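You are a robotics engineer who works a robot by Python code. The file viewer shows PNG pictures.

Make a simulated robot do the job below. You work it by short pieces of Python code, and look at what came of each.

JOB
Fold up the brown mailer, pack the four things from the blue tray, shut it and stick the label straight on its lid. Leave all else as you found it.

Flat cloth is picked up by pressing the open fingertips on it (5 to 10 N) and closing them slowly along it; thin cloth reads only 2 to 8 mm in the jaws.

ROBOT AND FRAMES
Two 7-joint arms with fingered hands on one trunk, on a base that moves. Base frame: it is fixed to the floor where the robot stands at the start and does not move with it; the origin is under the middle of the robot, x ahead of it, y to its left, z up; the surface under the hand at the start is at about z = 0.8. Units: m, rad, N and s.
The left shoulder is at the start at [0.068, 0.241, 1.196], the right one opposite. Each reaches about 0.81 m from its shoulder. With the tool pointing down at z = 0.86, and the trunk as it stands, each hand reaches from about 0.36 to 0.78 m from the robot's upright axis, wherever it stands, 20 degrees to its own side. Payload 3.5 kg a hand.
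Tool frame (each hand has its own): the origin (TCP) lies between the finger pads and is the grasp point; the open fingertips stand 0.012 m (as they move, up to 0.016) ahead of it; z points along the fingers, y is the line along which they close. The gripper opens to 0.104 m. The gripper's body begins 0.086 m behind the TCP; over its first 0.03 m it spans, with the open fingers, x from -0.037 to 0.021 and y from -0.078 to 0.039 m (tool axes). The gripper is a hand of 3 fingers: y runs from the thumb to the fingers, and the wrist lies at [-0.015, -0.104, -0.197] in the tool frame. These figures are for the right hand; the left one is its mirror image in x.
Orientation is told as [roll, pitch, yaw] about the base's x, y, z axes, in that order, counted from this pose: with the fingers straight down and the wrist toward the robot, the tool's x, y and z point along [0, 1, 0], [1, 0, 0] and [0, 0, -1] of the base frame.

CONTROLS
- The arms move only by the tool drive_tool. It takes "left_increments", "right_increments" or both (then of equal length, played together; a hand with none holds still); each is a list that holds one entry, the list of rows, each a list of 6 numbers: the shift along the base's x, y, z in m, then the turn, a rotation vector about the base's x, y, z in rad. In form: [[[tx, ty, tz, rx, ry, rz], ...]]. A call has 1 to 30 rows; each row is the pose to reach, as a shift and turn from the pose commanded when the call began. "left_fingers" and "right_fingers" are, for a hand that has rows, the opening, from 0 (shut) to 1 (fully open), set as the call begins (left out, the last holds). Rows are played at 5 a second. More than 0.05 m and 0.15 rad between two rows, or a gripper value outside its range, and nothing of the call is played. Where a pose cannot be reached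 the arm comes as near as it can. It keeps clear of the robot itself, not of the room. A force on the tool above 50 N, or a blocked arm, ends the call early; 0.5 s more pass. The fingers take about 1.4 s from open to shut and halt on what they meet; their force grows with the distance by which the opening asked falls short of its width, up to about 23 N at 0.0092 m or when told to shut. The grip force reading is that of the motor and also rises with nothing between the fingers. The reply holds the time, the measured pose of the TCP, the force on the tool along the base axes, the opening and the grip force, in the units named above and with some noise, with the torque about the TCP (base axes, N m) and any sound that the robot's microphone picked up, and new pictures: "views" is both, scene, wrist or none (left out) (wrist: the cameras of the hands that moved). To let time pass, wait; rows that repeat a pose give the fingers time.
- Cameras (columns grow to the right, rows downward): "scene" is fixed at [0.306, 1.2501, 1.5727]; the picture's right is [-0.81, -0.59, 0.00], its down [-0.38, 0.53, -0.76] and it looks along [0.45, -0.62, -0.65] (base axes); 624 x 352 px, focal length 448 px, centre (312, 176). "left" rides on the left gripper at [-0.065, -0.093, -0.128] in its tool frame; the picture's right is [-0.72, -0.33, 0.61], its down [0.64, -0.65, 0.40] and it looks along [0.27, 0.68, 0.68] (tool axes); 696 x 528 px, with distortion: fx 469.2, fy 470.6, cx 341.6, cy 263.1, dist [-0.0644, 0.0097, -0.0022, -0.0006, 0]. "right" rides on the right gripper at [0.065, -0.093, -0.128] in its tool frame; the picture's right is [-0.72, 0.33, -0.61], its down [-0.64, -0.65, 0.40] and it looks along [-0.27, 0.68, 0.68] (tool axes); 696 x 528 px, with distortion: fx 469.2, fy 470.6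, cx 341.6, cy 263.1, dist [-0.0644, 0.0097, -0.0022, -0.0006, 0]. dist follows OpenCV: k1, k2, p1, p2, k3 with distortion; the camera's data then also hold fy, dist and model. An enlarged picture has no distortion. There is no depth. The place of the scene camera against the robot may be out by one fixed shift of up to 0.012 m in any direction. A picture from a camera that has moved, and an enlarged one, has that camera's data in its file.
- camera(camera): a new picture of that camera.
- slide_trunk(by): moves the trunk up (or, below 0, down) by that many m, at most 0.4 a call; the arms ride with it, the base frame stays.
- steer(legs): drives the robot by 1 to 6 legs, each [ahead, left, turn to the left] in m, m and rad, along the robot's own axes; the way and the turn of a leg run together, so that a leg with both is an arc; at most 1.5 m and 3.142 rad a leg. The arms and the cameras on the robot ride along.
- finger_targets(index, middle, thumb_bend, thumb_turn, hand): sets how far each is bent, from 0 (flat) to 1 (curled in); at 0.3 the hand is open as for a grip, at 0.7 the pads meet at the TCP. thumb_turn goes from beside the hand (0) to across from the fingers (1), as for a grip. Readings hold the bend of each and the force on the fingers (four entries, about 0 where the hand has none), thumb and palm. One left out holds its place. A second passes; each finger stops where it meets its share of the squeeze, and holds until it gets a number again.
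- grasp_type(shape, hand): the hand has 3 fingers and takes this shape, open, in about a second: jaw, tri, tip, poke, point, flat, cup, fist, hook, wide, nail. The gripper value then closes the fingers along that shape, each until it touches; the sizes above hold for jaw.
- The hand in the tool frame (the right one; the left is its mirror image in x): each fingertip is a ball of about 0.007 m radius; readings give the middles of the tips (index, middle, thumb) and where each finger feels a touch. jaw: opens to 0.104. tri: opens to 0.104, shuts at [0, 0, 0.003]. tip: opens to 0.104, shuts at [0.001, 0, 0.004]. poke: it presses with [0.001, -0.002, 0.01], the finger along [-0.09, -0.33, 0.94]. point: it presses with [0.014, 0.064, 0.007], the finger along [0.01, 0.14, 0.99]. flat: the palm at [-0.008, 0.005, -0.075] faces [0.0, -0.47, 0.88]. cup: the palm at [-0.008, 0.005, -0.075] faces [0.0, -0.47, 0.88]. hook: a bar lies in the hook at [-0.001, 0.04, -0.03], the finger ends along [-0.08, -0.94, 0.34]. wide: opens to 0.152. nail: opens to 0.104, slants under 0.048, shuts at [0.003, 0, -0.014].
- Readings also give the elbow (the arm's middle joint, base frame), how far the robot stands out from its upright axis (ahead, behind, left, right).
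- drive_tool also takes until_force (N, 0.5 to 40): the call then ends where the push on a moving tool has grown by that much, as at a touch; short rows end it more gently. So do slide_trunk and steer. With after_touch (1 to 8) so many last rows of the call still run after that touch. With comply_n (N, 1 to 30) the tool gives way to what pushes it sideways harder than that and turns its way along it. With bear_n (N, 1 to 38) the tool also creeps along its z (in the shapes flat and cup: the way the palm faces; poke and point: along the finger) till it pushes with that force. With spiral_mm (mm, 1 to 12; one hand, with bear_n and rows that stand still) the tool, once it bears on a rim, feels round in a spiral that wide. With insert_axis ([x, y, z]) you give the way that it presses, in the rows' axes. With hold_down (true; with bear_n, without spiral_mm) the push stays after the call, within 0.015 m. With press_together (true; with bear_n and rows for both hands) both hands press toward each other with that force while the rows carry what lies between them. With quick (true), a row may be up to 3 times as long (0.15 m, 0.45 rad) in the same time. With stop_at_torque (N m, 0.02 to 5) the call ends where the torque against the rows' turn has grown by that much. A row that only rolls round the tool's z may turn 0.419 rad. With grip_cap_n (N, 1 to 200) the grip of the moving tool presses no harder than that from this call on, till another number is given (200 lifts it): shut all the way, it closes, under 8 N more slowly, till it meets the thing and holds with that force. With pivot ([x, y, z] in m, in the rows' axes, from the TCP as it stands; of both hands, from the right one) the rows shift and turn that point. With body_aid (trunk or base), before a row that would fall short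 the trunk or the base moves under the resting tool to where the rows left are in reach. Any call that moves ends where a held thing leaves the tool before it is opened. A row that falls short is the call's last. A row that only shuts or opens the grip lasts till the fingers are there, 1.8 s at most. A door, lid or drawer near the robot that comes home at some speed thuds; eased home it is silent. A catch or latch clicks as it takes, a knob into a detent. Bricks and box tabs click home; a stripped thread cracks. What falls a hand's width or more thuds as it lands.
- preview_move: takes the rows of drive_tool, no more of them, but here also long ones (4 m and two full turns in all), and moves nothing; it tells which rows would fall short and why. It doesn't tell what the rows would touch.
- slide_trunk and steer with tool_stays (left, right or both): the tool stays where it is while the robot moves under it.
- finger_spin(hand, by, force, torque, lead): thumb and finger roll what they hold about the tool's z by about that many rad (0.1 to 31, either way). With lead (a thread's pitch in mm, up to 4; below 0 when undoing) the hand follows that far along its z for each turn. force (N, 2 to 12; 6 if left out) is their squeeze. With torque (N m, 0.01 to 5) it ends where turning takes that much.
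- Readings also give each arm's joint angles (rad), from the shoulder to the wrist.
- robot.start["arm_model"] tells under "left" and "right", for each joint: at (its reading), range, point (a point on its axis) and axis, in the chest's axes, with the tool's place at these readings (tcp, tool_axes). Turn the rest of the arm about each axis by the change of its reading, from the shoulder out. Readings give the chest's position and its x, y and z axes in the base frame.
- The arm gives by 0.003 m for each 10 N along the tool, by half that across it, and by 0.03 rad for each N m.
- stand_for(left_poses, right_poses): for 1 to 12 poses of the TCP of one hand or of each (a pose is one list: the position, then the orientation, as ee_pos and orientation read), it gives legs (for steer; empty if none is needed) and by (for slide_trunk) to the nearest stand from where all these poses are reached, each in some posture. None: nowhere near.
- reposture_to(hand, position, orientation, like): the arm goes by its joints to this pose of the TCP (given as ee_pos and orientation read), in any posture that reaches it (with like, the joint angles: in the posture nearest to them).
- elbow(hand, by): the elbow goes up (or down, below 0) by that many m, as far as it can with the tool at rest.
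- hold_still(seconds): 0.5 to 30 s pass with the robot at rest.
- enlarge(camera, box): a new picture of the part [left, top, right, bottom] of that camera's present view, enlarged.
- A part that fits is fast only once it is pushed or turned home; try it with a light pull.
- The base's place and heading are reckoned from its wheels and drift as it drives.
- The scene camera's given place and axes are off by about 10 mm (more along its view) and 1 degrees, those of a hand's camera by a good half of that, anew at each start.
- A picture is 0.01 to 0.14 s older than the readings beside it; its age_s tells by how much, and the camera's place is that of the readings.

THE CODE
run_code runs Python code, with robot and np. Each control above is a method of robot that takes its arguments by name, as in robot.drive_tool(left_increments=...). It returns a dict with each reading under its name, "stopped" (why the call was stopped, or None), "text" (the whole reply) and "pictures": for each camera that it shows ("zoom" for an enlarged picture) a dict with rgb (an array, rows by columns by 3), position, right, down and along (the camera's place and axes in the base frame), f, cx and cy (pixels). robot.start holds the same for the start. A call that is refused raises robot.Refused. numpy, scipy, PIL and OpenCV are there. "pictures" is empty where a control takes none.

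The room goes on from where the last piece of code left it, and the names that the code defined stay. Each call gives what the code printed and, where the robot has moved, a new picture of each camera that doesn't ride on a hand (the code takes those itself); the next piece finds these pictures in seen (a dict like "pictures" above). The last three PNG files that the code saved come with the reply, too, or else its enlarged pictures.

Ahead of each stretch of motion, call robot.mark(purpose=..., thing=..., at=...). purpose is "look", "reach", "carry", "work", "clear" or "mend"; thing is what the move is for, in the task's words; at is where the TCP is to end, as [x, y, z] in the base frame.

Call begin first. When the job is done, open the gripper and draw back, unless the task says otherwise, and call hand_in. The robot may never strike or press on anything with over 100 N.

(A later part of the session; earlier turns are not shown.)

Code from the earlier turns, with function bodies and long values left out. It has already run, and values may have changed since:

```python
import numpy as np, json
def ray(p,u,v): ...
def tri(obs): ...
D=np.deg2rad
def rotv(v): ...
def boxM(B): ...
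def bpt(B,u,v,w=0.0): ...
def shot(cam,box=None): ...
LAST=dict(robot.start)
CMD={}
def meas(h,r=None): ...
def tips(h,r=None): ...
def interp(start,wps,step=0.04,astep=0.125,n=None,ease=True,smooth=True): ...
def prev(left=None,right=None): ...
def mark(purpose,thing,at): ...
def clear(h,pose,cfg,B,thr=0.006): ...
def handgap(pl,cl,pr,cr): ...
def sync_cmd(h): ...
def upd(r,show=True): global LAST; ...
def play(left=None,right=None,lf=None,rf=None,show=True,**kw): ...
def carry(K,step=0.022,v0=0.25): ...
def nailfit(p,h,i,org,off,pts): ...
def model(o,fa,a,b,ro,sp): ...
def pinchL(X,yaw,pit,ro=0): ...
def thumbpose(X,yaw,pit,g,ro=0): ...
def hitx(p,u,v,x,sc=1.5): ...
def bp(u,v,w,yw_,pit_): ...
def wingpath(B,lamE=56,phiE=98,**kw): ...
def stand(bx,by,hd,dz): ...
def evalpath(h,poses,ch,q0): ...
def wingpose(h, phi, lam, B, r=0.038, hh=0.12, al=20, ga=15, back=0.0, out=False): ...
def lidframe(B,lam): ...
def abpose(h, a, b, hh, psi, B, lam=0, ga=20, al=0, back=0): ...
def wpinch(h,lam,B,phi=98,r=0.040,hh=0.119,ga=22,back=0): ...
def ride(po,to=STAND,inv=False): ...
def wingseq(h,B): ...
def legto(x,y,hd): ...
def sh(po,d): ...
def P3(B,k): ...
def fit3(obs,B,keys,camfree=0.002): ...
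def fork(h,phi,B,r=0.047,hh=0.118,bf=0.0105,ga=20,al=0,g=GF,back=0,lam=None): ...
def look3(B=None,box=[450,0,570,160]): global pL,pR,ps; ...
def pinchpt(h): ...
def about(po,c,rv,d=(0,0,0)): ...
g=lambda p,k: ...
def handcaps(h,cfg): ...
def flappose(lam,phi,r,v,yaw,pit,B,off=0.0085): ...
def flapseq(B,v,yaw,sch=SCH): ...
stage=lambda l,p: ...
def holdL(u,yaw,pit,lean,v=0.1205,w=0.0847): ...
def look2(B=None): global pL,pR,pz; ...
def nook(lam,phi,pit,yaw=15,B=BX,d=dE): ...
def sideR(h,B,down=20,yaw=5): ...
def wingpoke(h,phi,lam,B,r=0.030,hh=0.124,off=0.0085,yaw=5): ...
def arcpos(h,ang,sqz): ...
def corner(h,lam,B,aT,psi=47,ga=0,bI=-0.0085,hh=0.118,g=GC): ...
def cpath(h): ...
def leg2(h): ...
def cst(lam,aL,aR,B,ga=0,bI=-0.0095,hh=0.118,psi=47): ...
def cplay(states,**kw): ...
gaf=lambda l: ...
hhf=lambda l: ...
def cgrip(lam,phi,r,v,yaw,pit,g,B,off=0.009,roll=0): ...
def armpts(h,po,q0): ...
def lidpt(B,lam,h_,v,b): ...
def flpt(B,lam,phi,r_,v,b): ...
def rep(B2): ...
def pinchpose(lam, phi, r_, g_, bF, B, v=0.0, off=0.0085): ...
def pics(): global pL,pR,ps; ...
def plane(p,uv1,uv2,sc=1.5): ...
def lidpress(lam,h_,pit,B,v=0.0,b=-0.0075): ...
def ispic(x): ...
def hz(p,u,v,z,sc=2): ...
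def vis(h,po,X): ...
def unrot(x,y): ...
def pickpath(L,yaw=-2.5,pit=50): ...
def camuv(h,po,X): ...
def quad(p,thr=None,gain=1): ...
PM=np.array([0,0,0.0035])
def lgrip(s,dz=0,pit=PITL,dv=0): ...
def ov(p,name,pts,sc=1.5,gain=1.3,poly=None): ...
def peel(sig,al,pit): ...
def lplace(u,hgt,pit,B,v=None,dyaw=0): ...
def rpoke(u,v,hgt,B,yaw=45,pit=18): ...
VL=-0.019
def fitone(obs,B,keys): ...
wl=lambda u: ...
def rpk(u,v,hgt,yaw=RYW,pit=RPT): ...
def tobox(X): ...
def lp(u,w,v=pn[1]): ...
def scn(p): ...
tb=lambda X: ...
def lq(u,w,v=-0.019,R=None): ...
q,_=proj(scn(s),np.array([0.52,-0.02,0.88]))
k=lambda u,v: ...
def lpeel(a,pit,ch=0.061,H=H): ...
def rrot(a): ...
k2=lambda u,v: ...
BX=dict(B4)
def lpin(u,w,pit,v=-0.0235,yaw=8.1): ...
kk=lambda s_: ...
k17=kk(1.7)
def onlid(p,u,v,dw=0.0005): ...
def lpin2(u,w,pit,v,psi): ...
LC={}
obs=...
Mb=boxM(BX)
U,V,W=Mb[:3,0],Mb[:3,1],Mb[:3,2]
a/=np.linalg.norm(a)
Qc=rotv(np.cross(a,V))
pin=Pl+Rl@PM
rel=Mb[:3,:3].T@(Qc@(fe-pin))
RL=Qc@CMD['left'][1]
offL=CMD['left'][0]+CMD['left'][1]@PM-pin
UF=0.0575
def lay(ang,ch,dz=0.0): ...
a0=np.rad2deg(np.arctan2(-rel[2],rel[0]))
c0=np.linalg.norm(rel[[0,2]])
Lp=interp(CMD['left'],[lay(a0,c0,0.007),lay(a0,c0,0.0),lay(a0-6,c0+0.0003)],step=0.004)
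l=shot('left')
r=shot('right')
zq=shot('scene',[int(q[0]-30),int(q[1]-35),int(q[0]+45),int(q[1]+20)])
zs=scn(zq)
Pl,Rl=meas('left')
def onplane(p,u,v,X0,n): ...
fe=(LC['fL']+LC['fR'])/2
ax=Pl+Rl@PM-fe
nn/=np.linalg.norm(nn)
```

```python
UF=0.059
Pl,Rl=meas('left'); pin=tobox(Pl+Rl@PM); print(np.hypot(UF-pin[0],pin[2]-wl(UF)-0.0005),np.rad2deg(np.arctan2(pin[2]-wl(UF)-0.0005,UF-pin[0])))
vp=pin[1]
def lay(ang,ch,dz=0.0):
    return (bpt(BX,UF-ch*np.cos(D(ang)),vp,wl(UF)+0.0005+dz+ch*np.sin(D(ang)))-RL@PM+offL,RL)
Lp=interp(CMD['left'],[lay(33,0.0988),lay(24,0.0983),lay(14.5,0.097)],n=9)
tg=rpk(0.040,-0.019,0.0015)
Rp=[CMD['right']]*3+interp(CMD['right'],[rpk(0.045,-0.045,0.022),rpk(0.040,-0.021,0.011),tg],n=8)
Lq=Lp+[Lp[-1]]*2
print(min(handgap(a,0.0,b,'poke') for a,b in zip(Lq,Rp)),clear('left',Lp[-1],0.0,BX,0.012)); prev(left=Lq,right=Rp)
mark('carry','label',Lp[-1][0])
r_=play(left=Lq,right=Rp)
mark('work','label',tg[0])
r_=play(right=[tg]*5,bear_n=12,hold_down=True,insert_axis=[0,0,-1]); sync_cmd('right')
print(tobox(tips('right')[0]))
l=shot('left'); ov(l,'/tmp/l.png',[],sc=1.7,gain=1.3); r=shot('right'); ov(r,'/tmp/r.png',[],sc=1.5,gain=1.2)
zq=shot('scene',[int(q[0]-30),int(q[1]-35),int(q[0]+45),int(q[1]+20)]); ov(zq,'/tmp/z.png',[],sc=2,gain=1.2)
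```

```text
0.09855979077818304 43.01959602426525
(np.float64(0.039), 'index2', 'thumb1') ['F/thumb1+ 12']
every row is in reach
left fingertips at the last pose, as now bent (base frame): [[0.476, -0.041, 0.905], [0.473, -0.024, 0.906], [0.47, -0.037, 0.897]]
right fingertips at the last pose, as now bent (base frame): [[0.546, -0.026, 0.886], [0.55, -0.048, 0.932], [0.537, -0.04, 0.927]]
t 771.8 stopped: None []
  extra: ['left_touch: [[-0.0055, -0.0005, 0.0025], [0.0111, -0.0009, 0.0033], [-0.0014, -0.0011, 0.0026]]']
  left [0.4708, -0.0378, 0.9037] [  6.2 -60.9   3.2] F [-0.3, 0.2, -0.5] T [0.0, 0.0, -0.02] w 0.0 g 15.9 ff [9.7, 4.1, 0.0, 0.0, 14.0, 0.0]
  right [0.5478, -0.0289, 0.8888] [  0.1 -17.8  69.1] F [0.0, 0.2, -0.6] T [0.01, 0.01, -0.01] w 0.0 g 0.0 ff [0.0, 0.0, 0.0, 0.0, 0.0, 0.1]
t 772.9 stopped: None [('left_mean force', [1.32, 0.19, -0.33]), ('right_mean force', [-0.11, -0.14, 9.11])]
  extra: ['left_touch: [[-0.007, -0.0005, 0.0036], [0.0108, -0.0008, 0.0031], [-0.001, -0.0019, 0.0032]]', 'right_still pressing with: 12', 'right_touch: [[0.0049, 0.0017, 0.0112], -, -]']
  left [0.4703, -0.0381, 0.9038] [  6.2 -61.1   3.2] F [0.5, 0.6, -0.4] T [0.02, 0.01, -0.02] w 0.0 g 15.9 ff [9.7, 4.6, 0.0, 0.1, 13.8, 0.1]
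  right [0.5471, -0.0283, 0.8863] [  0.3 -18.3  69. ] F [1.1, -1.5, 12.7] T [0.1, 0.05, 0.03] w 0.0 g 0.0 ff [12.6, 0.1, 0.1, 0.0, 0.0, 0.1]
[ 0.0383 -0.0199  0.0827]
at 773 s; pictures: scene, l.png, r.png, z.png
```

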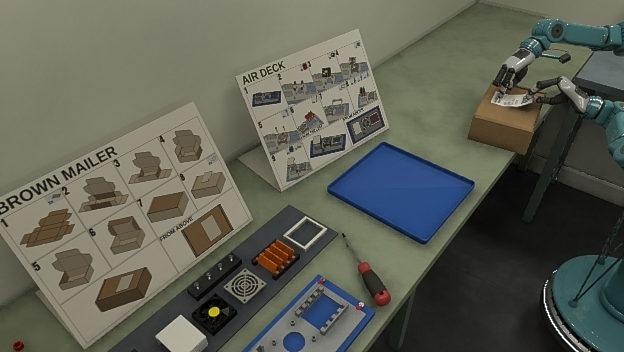

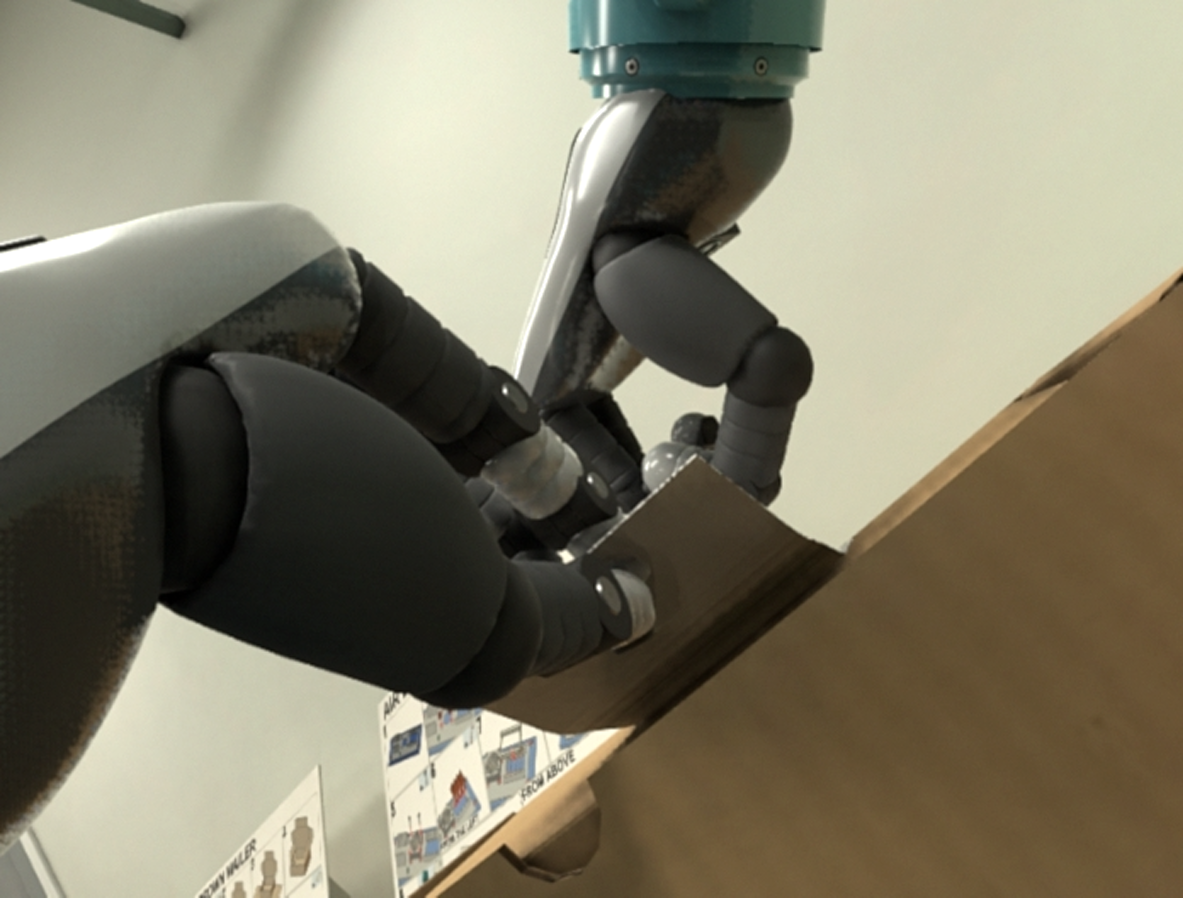

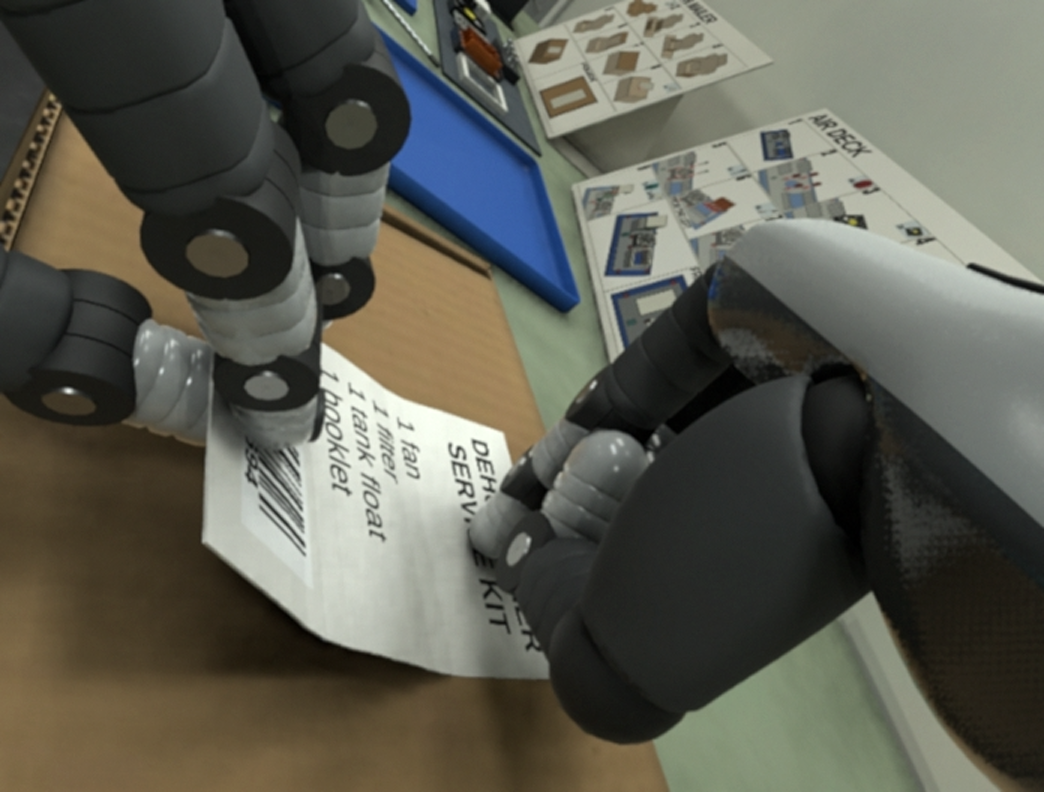

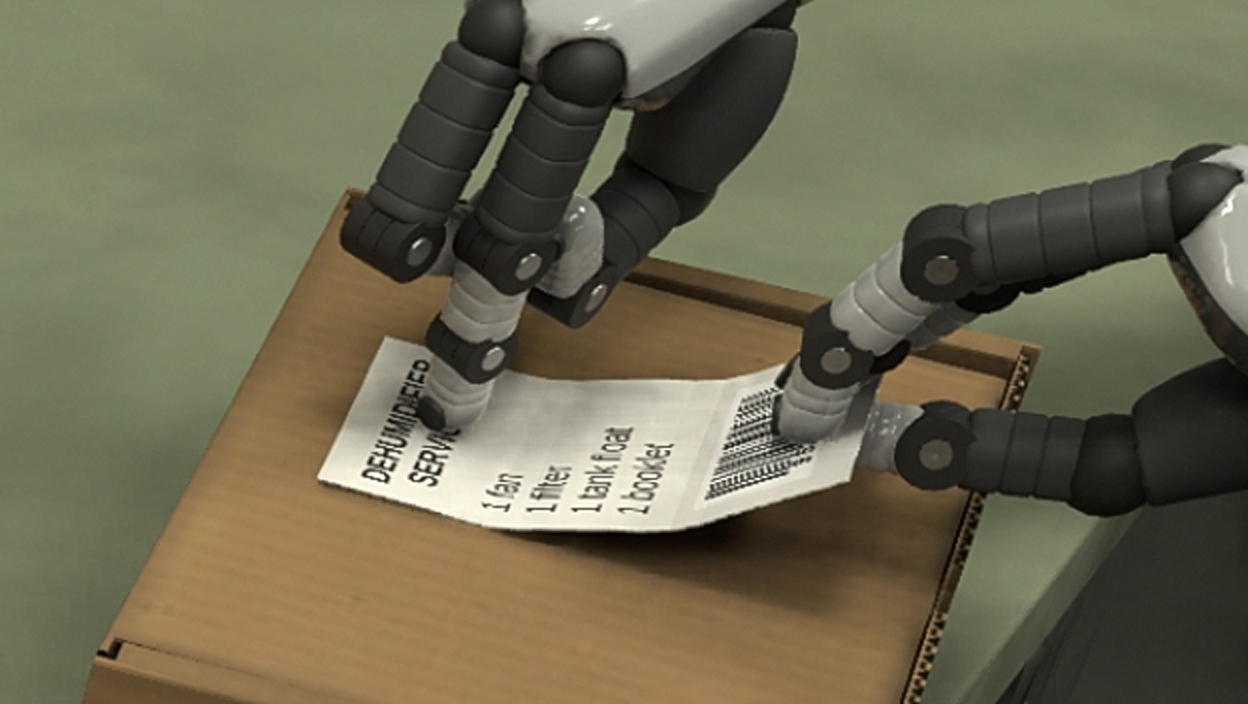

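```python
zs=scn(zq)
print('far edge',onlid(zs,*k2(384,337),0.001).round(4),onlid(zs,*k2(317,479),0.001).round(4),'hinge',onlid(zs,*k2(333,211),0).round(4),onlid(zs,*k2(108,635),0).round(4))
mark('clear','label',meas('left')[0])
r_=upd(robot.finger_targets(index=0.48,middle=0.48,thumb_bend=0.68,hand='left'))
print(LAST['left_bend'],LAST['left_fingertips'],LAST.get('left_touch'))
l=shot('left'); ov(l,'/tmp/l.png',[],sc=1.7,gain=1.3); r=shot('right'); ov(r,'/tmp/r.png',[],sc=1.5,gain=1.2)
zq=shot('scene',[int(q[0]-30),int(q[1]-35),int(q[0]+45),int(q[1]+20)]); ov(zq,'/tmp/z.png',[],sc=2,gain=1.2)
```

```text
far edge [ 0.0562 -0.0529  0.0773] [0.055  0.0212 0.0773] hinge [ 0.0811 -0.1106  0.077 ] [0.0799 0.1111 0.077 ]
t 774.2 stopped: None [('left_mean force', [0.63, -0.56, -0.08]), ('right_mean force', [-0.35, -0.72, 12.45])]
  extra: ['left_touch: [-, -, [-0.0003, 0.0025, 0.0014]]', 'right_still pressing with: 12', 'right_touch: [[0.0047, 0.0017, 0.0113], -, -]']
  left [0.469, -0.0351, 0.904] [  6.3 -61.1   3.2] F [1.2, 0.2, -1.3] T [0.02, -0.02, 0.02] w 0.0104 g 0.4 ff [0.0, 0.1, 0.1, 0.1, 0.8, 0.0]
  right [0.547, -0.0283, 0.8863] [  0.3 -18.3  69. ] F [-0.7, 0.4, 11.7] T [0.07, 0.02, 0.01] w 0.0 g 0.0 ff [12.5, 0.0, 0.1, 0.0, 0.0, 0.0]
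[0.58, 0.56, 0.74, 1.0] [[-0.005, 0.0211, 0.0046], [0.0123, 0.0249, 0.0042], [-0.0011, -0.0041, 0.0014]] [None, None, [-0.0003, 0.0025, 0.0014]]
at 774 s; pictures: scene, l.png, r.png, z.png
```

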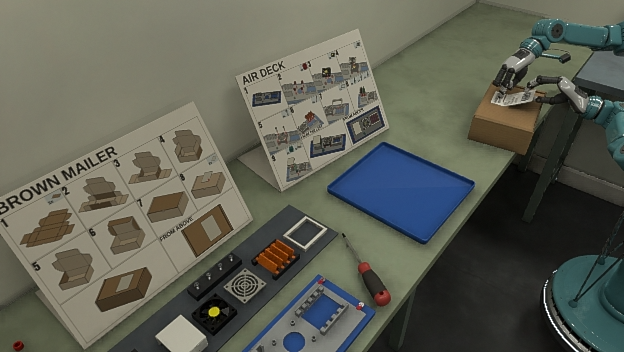

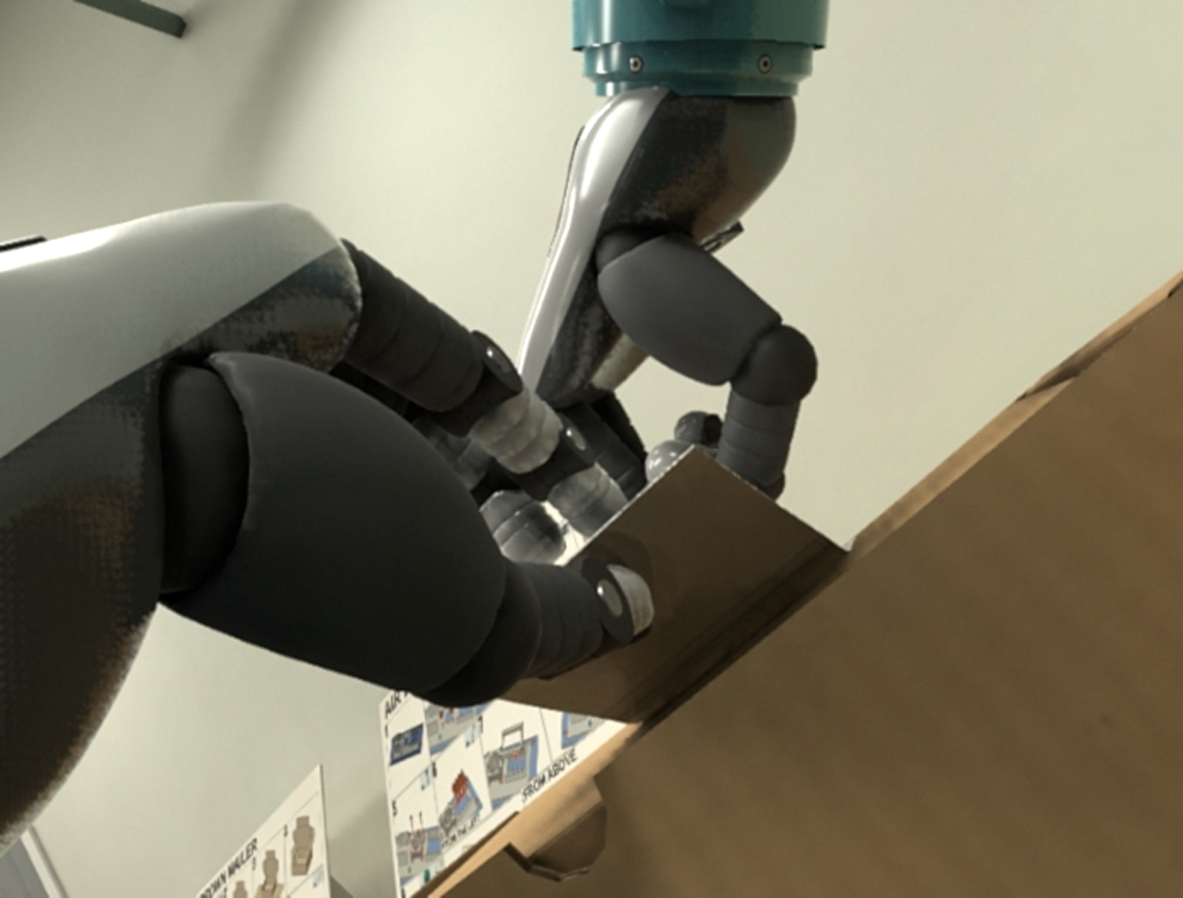

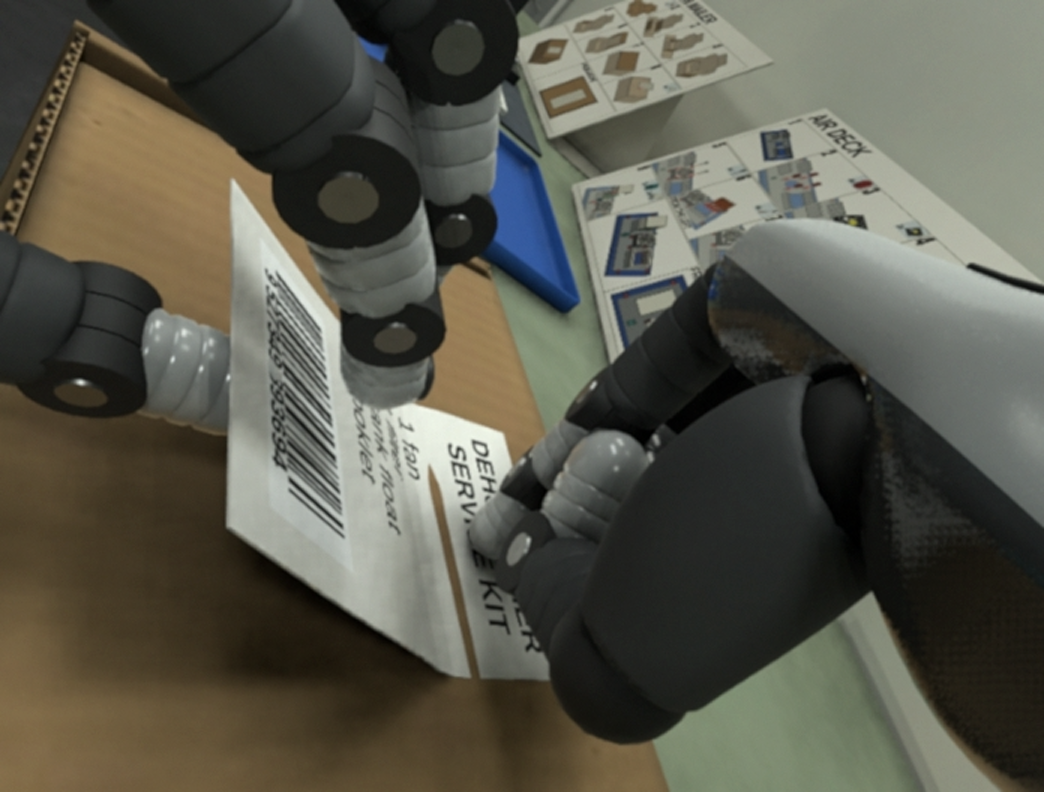

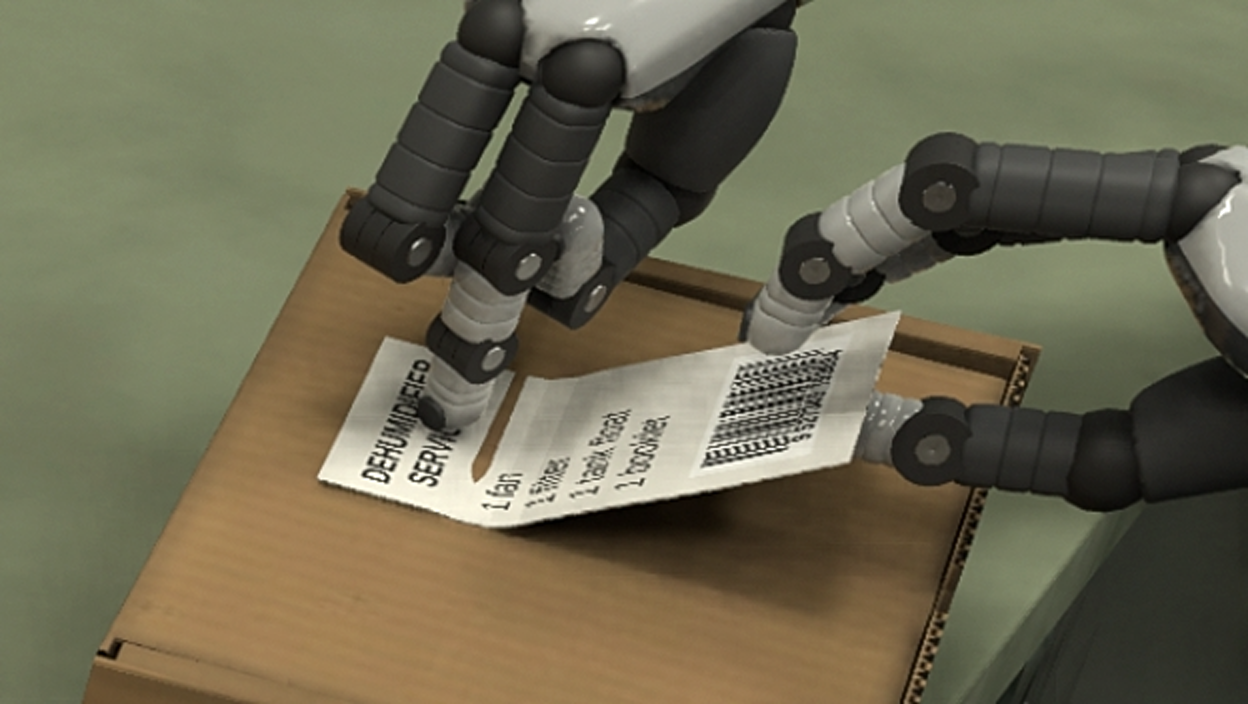

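```python
sync_cmd('left')
Lp=interp(CMD['left'],[sh(CMD['left'],-U*0.018-W*0.002),sh(CMD['left'],-U*0.05+W*0.000)],step=0.006)
mark('clear','label',Lp[-1][0])
r_=play(left=Lp,until_force=3.5)
print(LAST['left_bend'],LAST['left_fingertips'],LAST.get('left_touch'))
l=shot('left'); ov(l,'/tmp/l.png',[],sc=1.2,gain=1.3); r=shot('right'); ov(r,'/tmp/r.png',[],sc=1.5,gain=1.2)
zq=shot('scene',[int(q[0]-30),int(q[1]-35),int(q[0]+45),int(q[1]+20)]); ov(zq,'/tmp/z.png',[],sc=2,gain=1.2)
```

```text
t 775.3 stopped: stopped in row 2 (left hand): the force on the tool changed by as much as was asked; the commanded pose now lies on the row's line, as far along as the tool got []
  extra: ['left_touch: [-, -, [-0.0002, 0.0064, 0.0006]]', 'right_still pressing with: 12', 'right_touch: [[0.0059, -0.0027, 0.0093], -, -]', "stopped in row 2 (left hand): the force on the tool changed by as much as was asked; the commanded pose now lies on the row's line, as far along as the tool got"]
  left [0.4691, -0.0358, 0.9025] [  6.2 -60.9   3.3] F [1.3, 0.1, -0.1] T [0.0, 0.03, 0.0] w 0.0198 g 0.5 ff [0.0, 0.0, 0.1, 0.1, 0.8, 0.1]
  right [0.5478, -0.0261, 0.8859] [  0.5 -18.3  68.9] F [1.0, 2.9, 12.1] T [0.04, 0.04, -0.02] w 0.0 g 0.0 ff [12.1, 0.0, 0.1, 0.0, 0.0, 0.0]
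[0.49, 0.5, 0.74, 1.0] [[-0.0057, 0.0333, 0.0053], [0.0141, 0.033, 0.0034], [-0.0006, -0.0003, -0.0004]] [None, None, [-0.0002, 0.0064, 0.0006]]
at 776 s; pictures: scene, l.png, r.png, z.png
```

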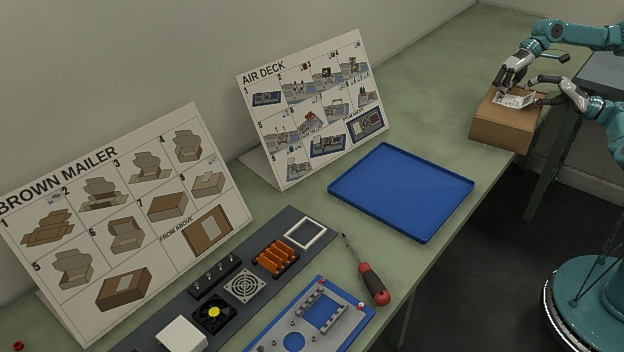

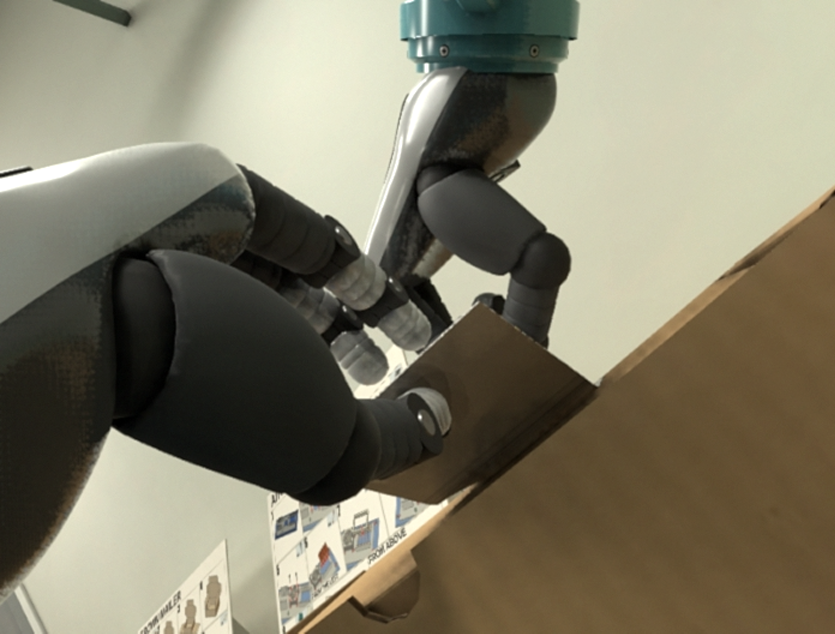

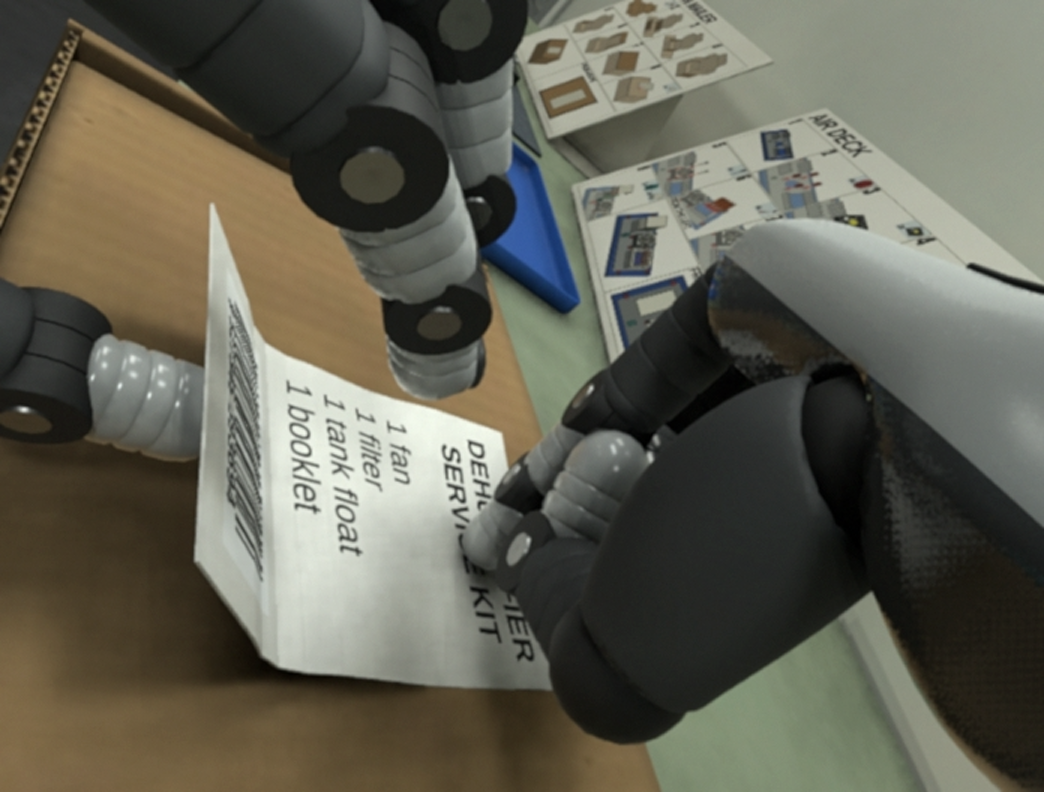

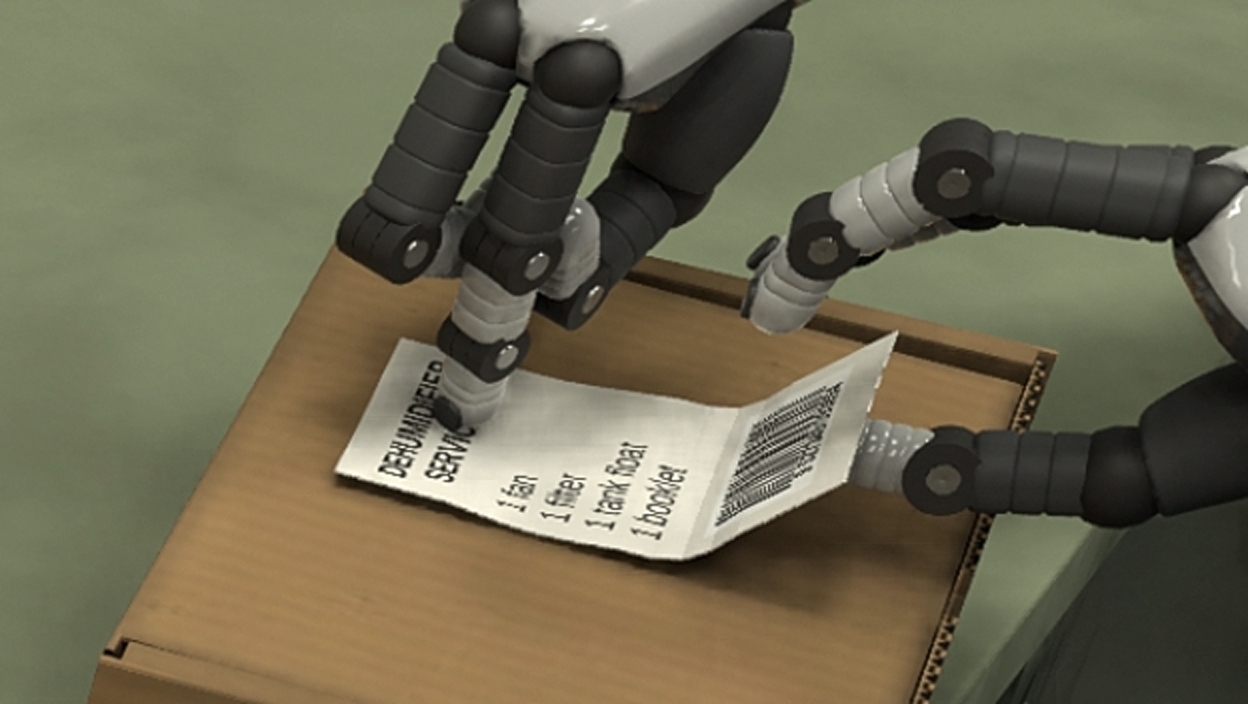

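```python
print(r_['text'])
print(robot.preview_move(left_increments=[[[0,0,0,0,0,0]]])['text'])
print(tips('left').round(4))
zl=shot('left',[290,250,470,420]); ov(zl,'/tmp/l.png',list(tips('left')),sc=1.5,gain=1.8)
zr=shot('right',[0,120,260,470]); ov(zr,'/tmp/r.png',list(tips('left')),sc=1.5,gain=1.3)
zq=shot('scene',[int(q[0]-10),int(q[1]-20),int(q[0]+45),int(q[1]+15)]); ov(scn(zq),'/tmp/z.png',list(tips('left')),sc=2,gain=1.2)
```

```text
t: 775.3
left_ee_pos: [0.4691, -0.0358, 0.9025]
left_orientation: [0.108, -1.063, 0.057]
left_contact_force: [1.3, 0.1, -0.1]
left_wrist_torque: [0.0, 0.03, 0.0]
left_gripper_width: 0.0198
left_grip_force: 0.5
left_shape: fingers
left_bend: [0.49, 0.5, 0.74, 1.0]
left_finger forces: [0.0, 0.0, 0.1, 0.1, 0.8, 0.1]
left_fingertips: [[-0.0057, 0.0333, 0.0053], [0.0141, 0.033, 0.0034], [-0.0006, -0.0003, -0.0004]]
left_touch: [-, -, [-0.0002, 0.0064, 0.0006]]
left_joint angles: [0.808, 0.091, -1.656, 1.576, -1.044, -1.536, 1.644]
left_elbow: [0.1747, 0.2092, 0.9651]
right_ee_pos: [0.5478, -0.0261, 0.8859]
right_orientation: [0.008, -0.319, 1.203]
right_contact_force: [1.0, 2.9, 12.1]
right_still pressing with: 12
right_wrist_torque: [0.04, 0.04, -0.02]
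right_gripper_width: 0.0
right_grip_force: 0.0
right_shape: poke
right_bend: [0.73, 0.93, 1.0, 1.0]
right_finger forces: [12.1, 0.0, 0.1, 0.0, 0.0, 0.0]
right_fingertips: [[0.0026, -0.0053, 0.0018], [-0.0088, -0.0044, -0.0467], [0.006, -0.0036, -0.0416]]
right_touch: [[0.0059, -0.0027, 0.0093], -, -]
right_joint angles: [0.84, 0.478, -0.757, 1.518, 1.187, -0.876, -0.459]
right_elbow: [0.3125, -0.3775, 1.0047]
left joints allow a turn about the tool's z of: [4.363, -0.873]
trunk travel left (down, up): [-0.298, 0.456]
robot x, y, heading: [-0.0253, -0.0819, 0.211]
stands out: [0.606, 0.24, 0.305, 0.439]
chest position: [0.0209, -0.0676, 1.2037]
chest axes: [[0.9699, 0.2066, -0.1286], [-0.2083, 0.9781, -0.0004], [0.1257, 0.0272, 0.9917]]
stops so far: 1, the hardest at 51 N
stopped in row 2 (left hand): the force on the tool changed by as much as was asked; the commanded pose now lies on the row's line, as far along as the tool got
every row is in reach
left fingertips at the last pose, as now bent (base frame): [[0.49, -0.04, 0.93], [0.486, -0.022, 0.931], [0.466, -0.037, 0.892]]
[[ 0.4907 -0.0397  0.9287]
 [ 0.4859 -0.0204  0.9304]
 [ 0.4687 -0.0365  0.9024]]
at 776 s; pictures: scene, l.png, r.png, z.png
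```

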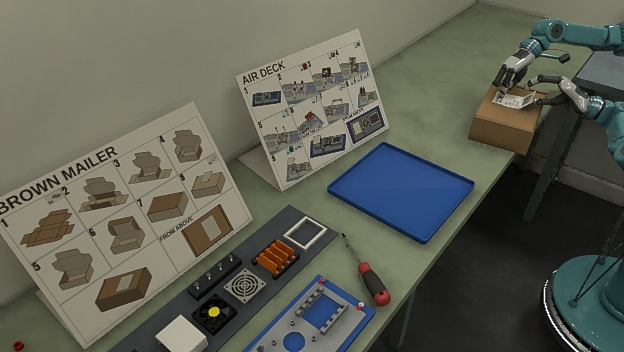

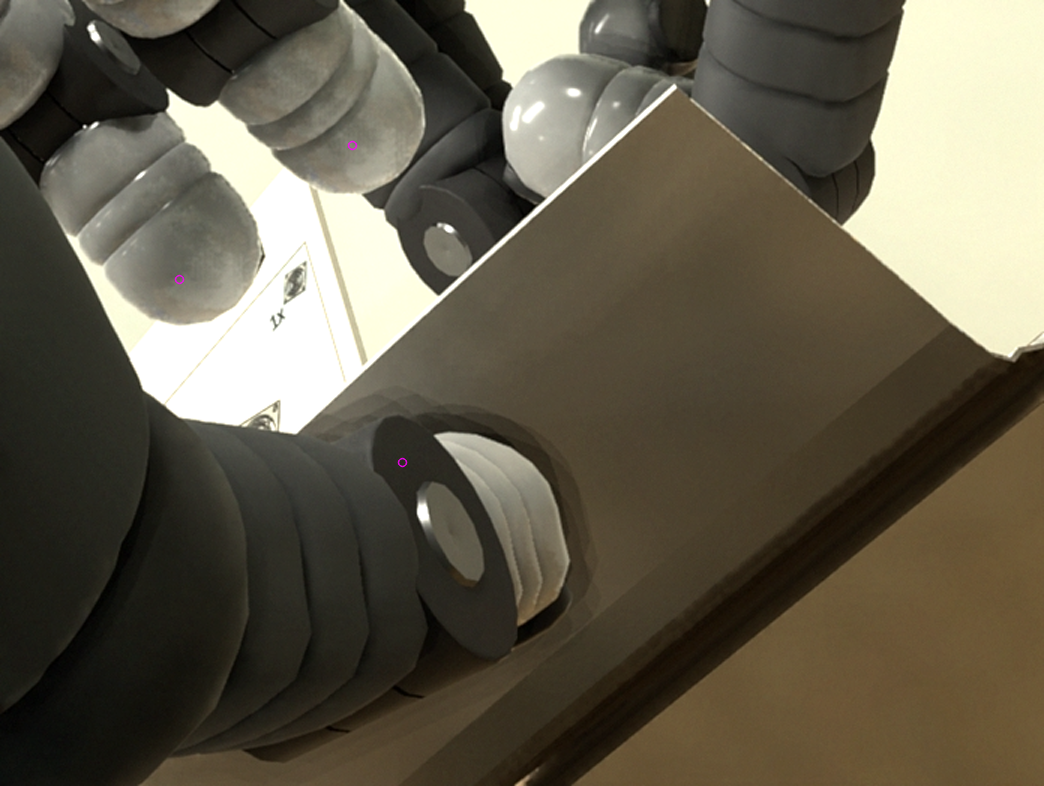

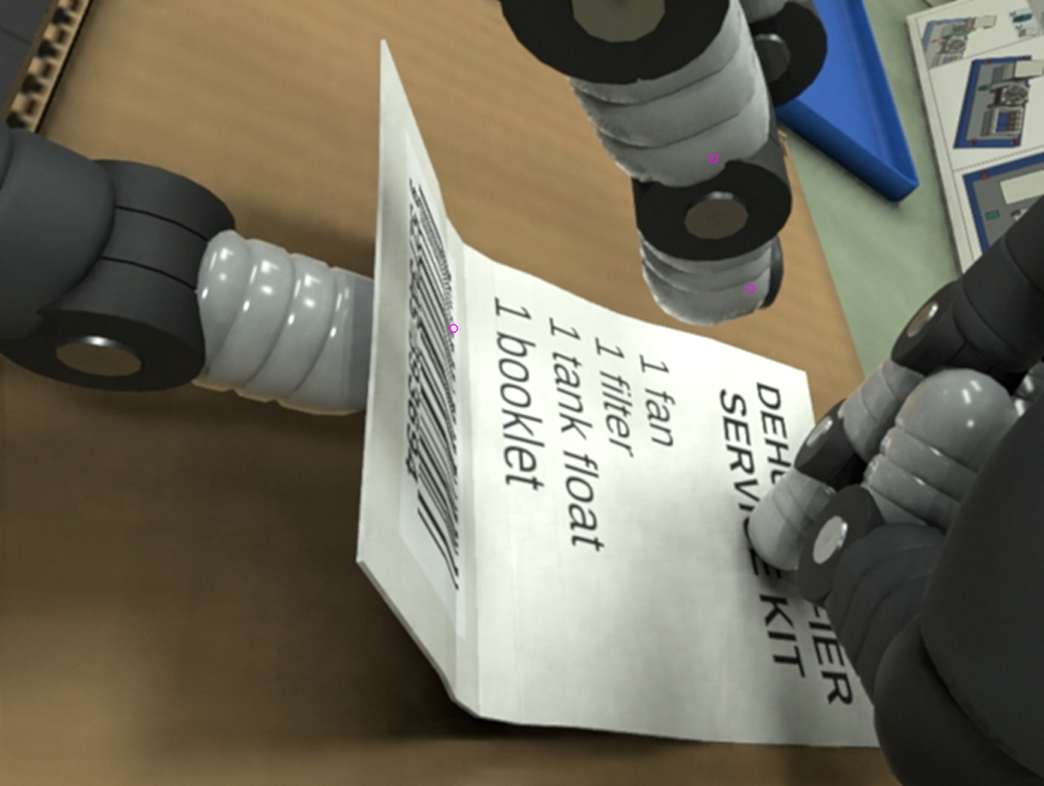

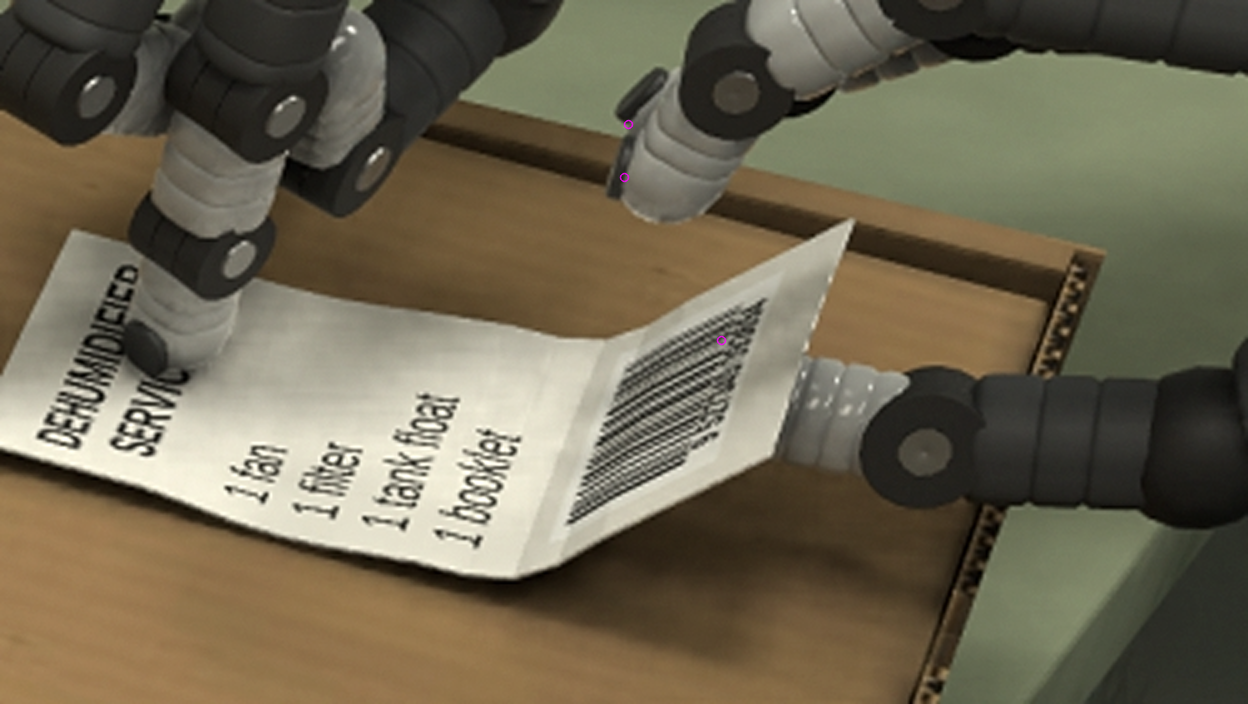

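```python
r_=upd(robot.hold_still(seconds=0.5))
for k_ in ('left_bend','left_fingertips','left_touch','right_bend','right_fingertips','right_touch'): print(k_,LAST.get(k_))
print(tobox(tips('left')[2]).round(4),tobox(tips('right')[0]).round(4))
zq=shot('scene',[int(q[0]-30),int(q[1]-35),int(q[0]+45),int(q[1]+20)]); ov(zq,'/tmp/z.png',[],sc=2,gain=1.2)
r=shot('right'); ov(r,'/tmp/r.png',[],sc=1.5,gain=1.2)
```

```text
t 776.4 stopped: None [('left_mean force', [0.29, -0.4, 0.2]), ('right_mean force', [0.63, 1.66, 11.72])]
  extra: ['right_still pressing with: 12', 'right_touch: [[0.0066, -0.0021, 0.009], -, -]']
  left [0.4688, -0.0356, 0.9043] [  6.1 -61.    3.3] F [-0.1, 0.3, 0.5] T [-0.06, 0.02, 0.05] w 0.023 g 0.0 ff [0.1, 0.0, 0.1, 0.0, 0.0, 0.0]
  right [0.5486, -0.0273, 0.8865] [  0.2 -18.2  68.8] F [0.9, 0.2, 11.4] T [0.03, 0.02, -0.01] w 0.0 g 0.1 ff [11.2, 0.0, 0.0, 0.0, 0.0, 0.0]
left_bend [0.49, 0.5, 0.65, 1.0]
left_fingertips [[-0.0057, 0.0333, 0.0053], [0.0141, 0.033, 0.0034], [-0.0012, -0.0043, 0.0]]
left_touch None
right_bend [0.72, 0.93, 1.0, 1.0]
right_fingertips [[0.0048, -0.005, 0.0015], [-0.0088, -0.0044, -0.0467], [0.0062, -0.0038, -0.041]]
right_touch [[0.0066, -0.0021, 0.009], None, None]
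[-0.0414 -0.0213  0.0995] [ 0.0346 -0.0233  0.0825]
at 776 s; pictures: scene, z.png, r.png
```

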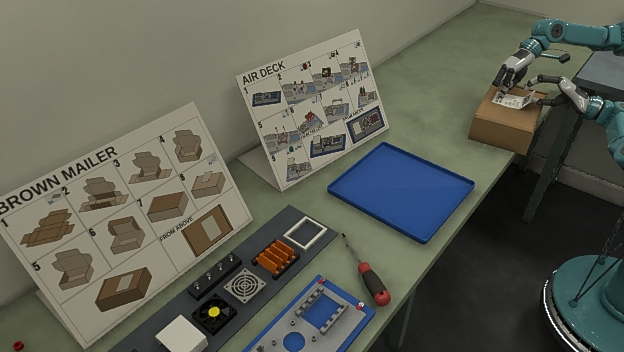

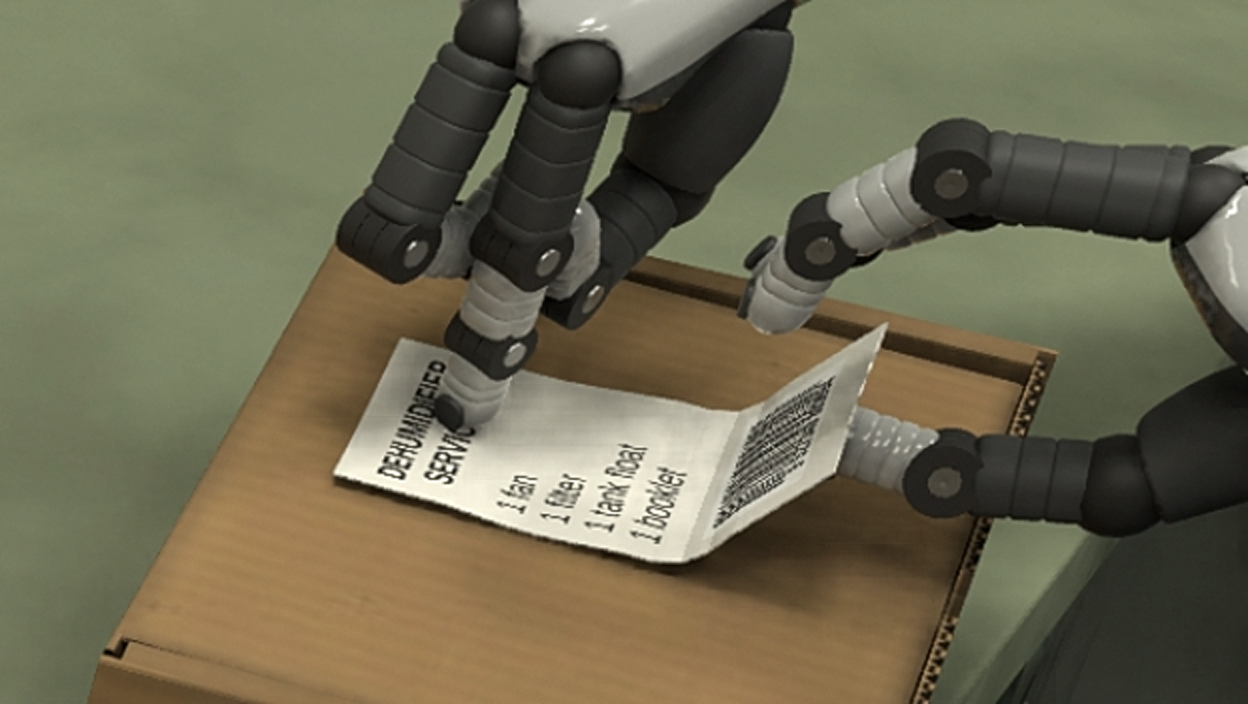

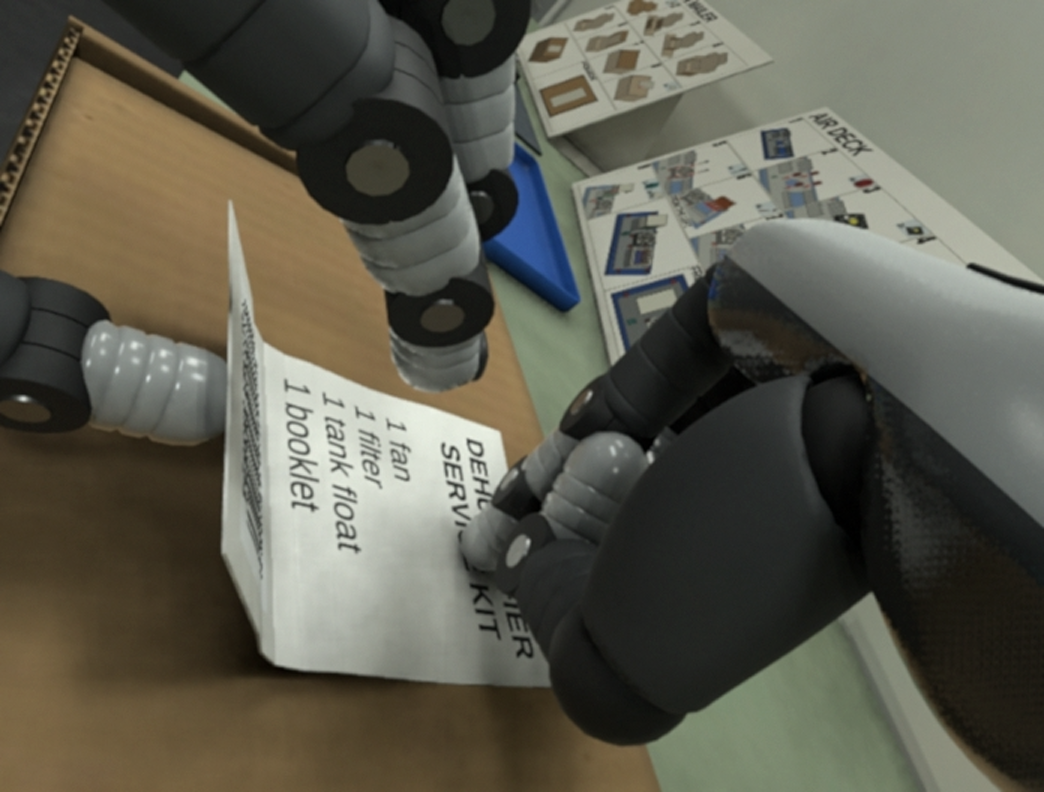

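```python
sync_cmd('left'); print(CMD['left'][0]-meas('left')[0])
st=CMD['left']
Lp=[sh(st,-U*d_) for d_ in (0.002,0.004,0.007,0.010,0.014,0.019,0.024,0.029,0.034,0.039,0.044)]
mark('clear','label',Lp[-1][0])
r_=play(left=Lp,until_force=2.5)
for k_ in ('left_bend','left_fingertips','left_touch','right_bend','right_fingertips','right_touch'): print(k_,LAST.get(k_))
l=shot('left'); ov(l,'/tmp/l.png',[],sc=1.2,gain=1.3); r=shot('right'); ov(r,'/tmp/r.png',[],sc=1.5,gain=1.2)
zq=shot('scene',[int(q[0]-30),int(q[1]-35),int(q[0]+45),int(q[1]+20)]); ov(zq,'/tmp/z.png',[],sc=2,gain=1.2)
```

```text
[ 0.0001 -0.0007 -0.0008]
t 779.7 stopped: None []
  extra: ['right_still pressing with: 12', 'right_touch: [[0.0041, 0.0071, 0.0106], -, -]']
  left [0.4254, -0.0416, 0.9049] [  6.1 -61.    3.3] F [-0.7, -0.4, 0.2] T [0.02, -0.01, 0.0] w 0.0311 g 0.1 ff [0.0, 0.0, 0.0, 0.1, 0.0, 0.0]
  right [0.5483, -0.0293, 0.8858] [  0.3 -18.4  69. ] F [0.5, 0.2, 11.1] T [0.09, -0.04, 0.0] w 0.0 g 0.1 ff [11.2, 0.1, 0.1, 0.1, 0.0, 0.0]
left_bend [0.48, 0.48, 0.68, 1.0]
left_fingertips [[-0.0059, 0.0348, 0.0032], [0.0102, 0.0344, 0.0051], [0.0019, -0.0105, 0.0031]]
left_touch None
right_bend [0.68, 0.93, 1.0, 1.0]
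right_fingertips [[0.002, 0.004, 0.004], [-0.0088, -0.0044, -0.0467], [0.0061, -0.0033, -0.0408]]
right_touch [[0.0041, 0.0071, 0.0106], None, None]
at 780 s; pictures: scene, l.png, r.png, z.png
```

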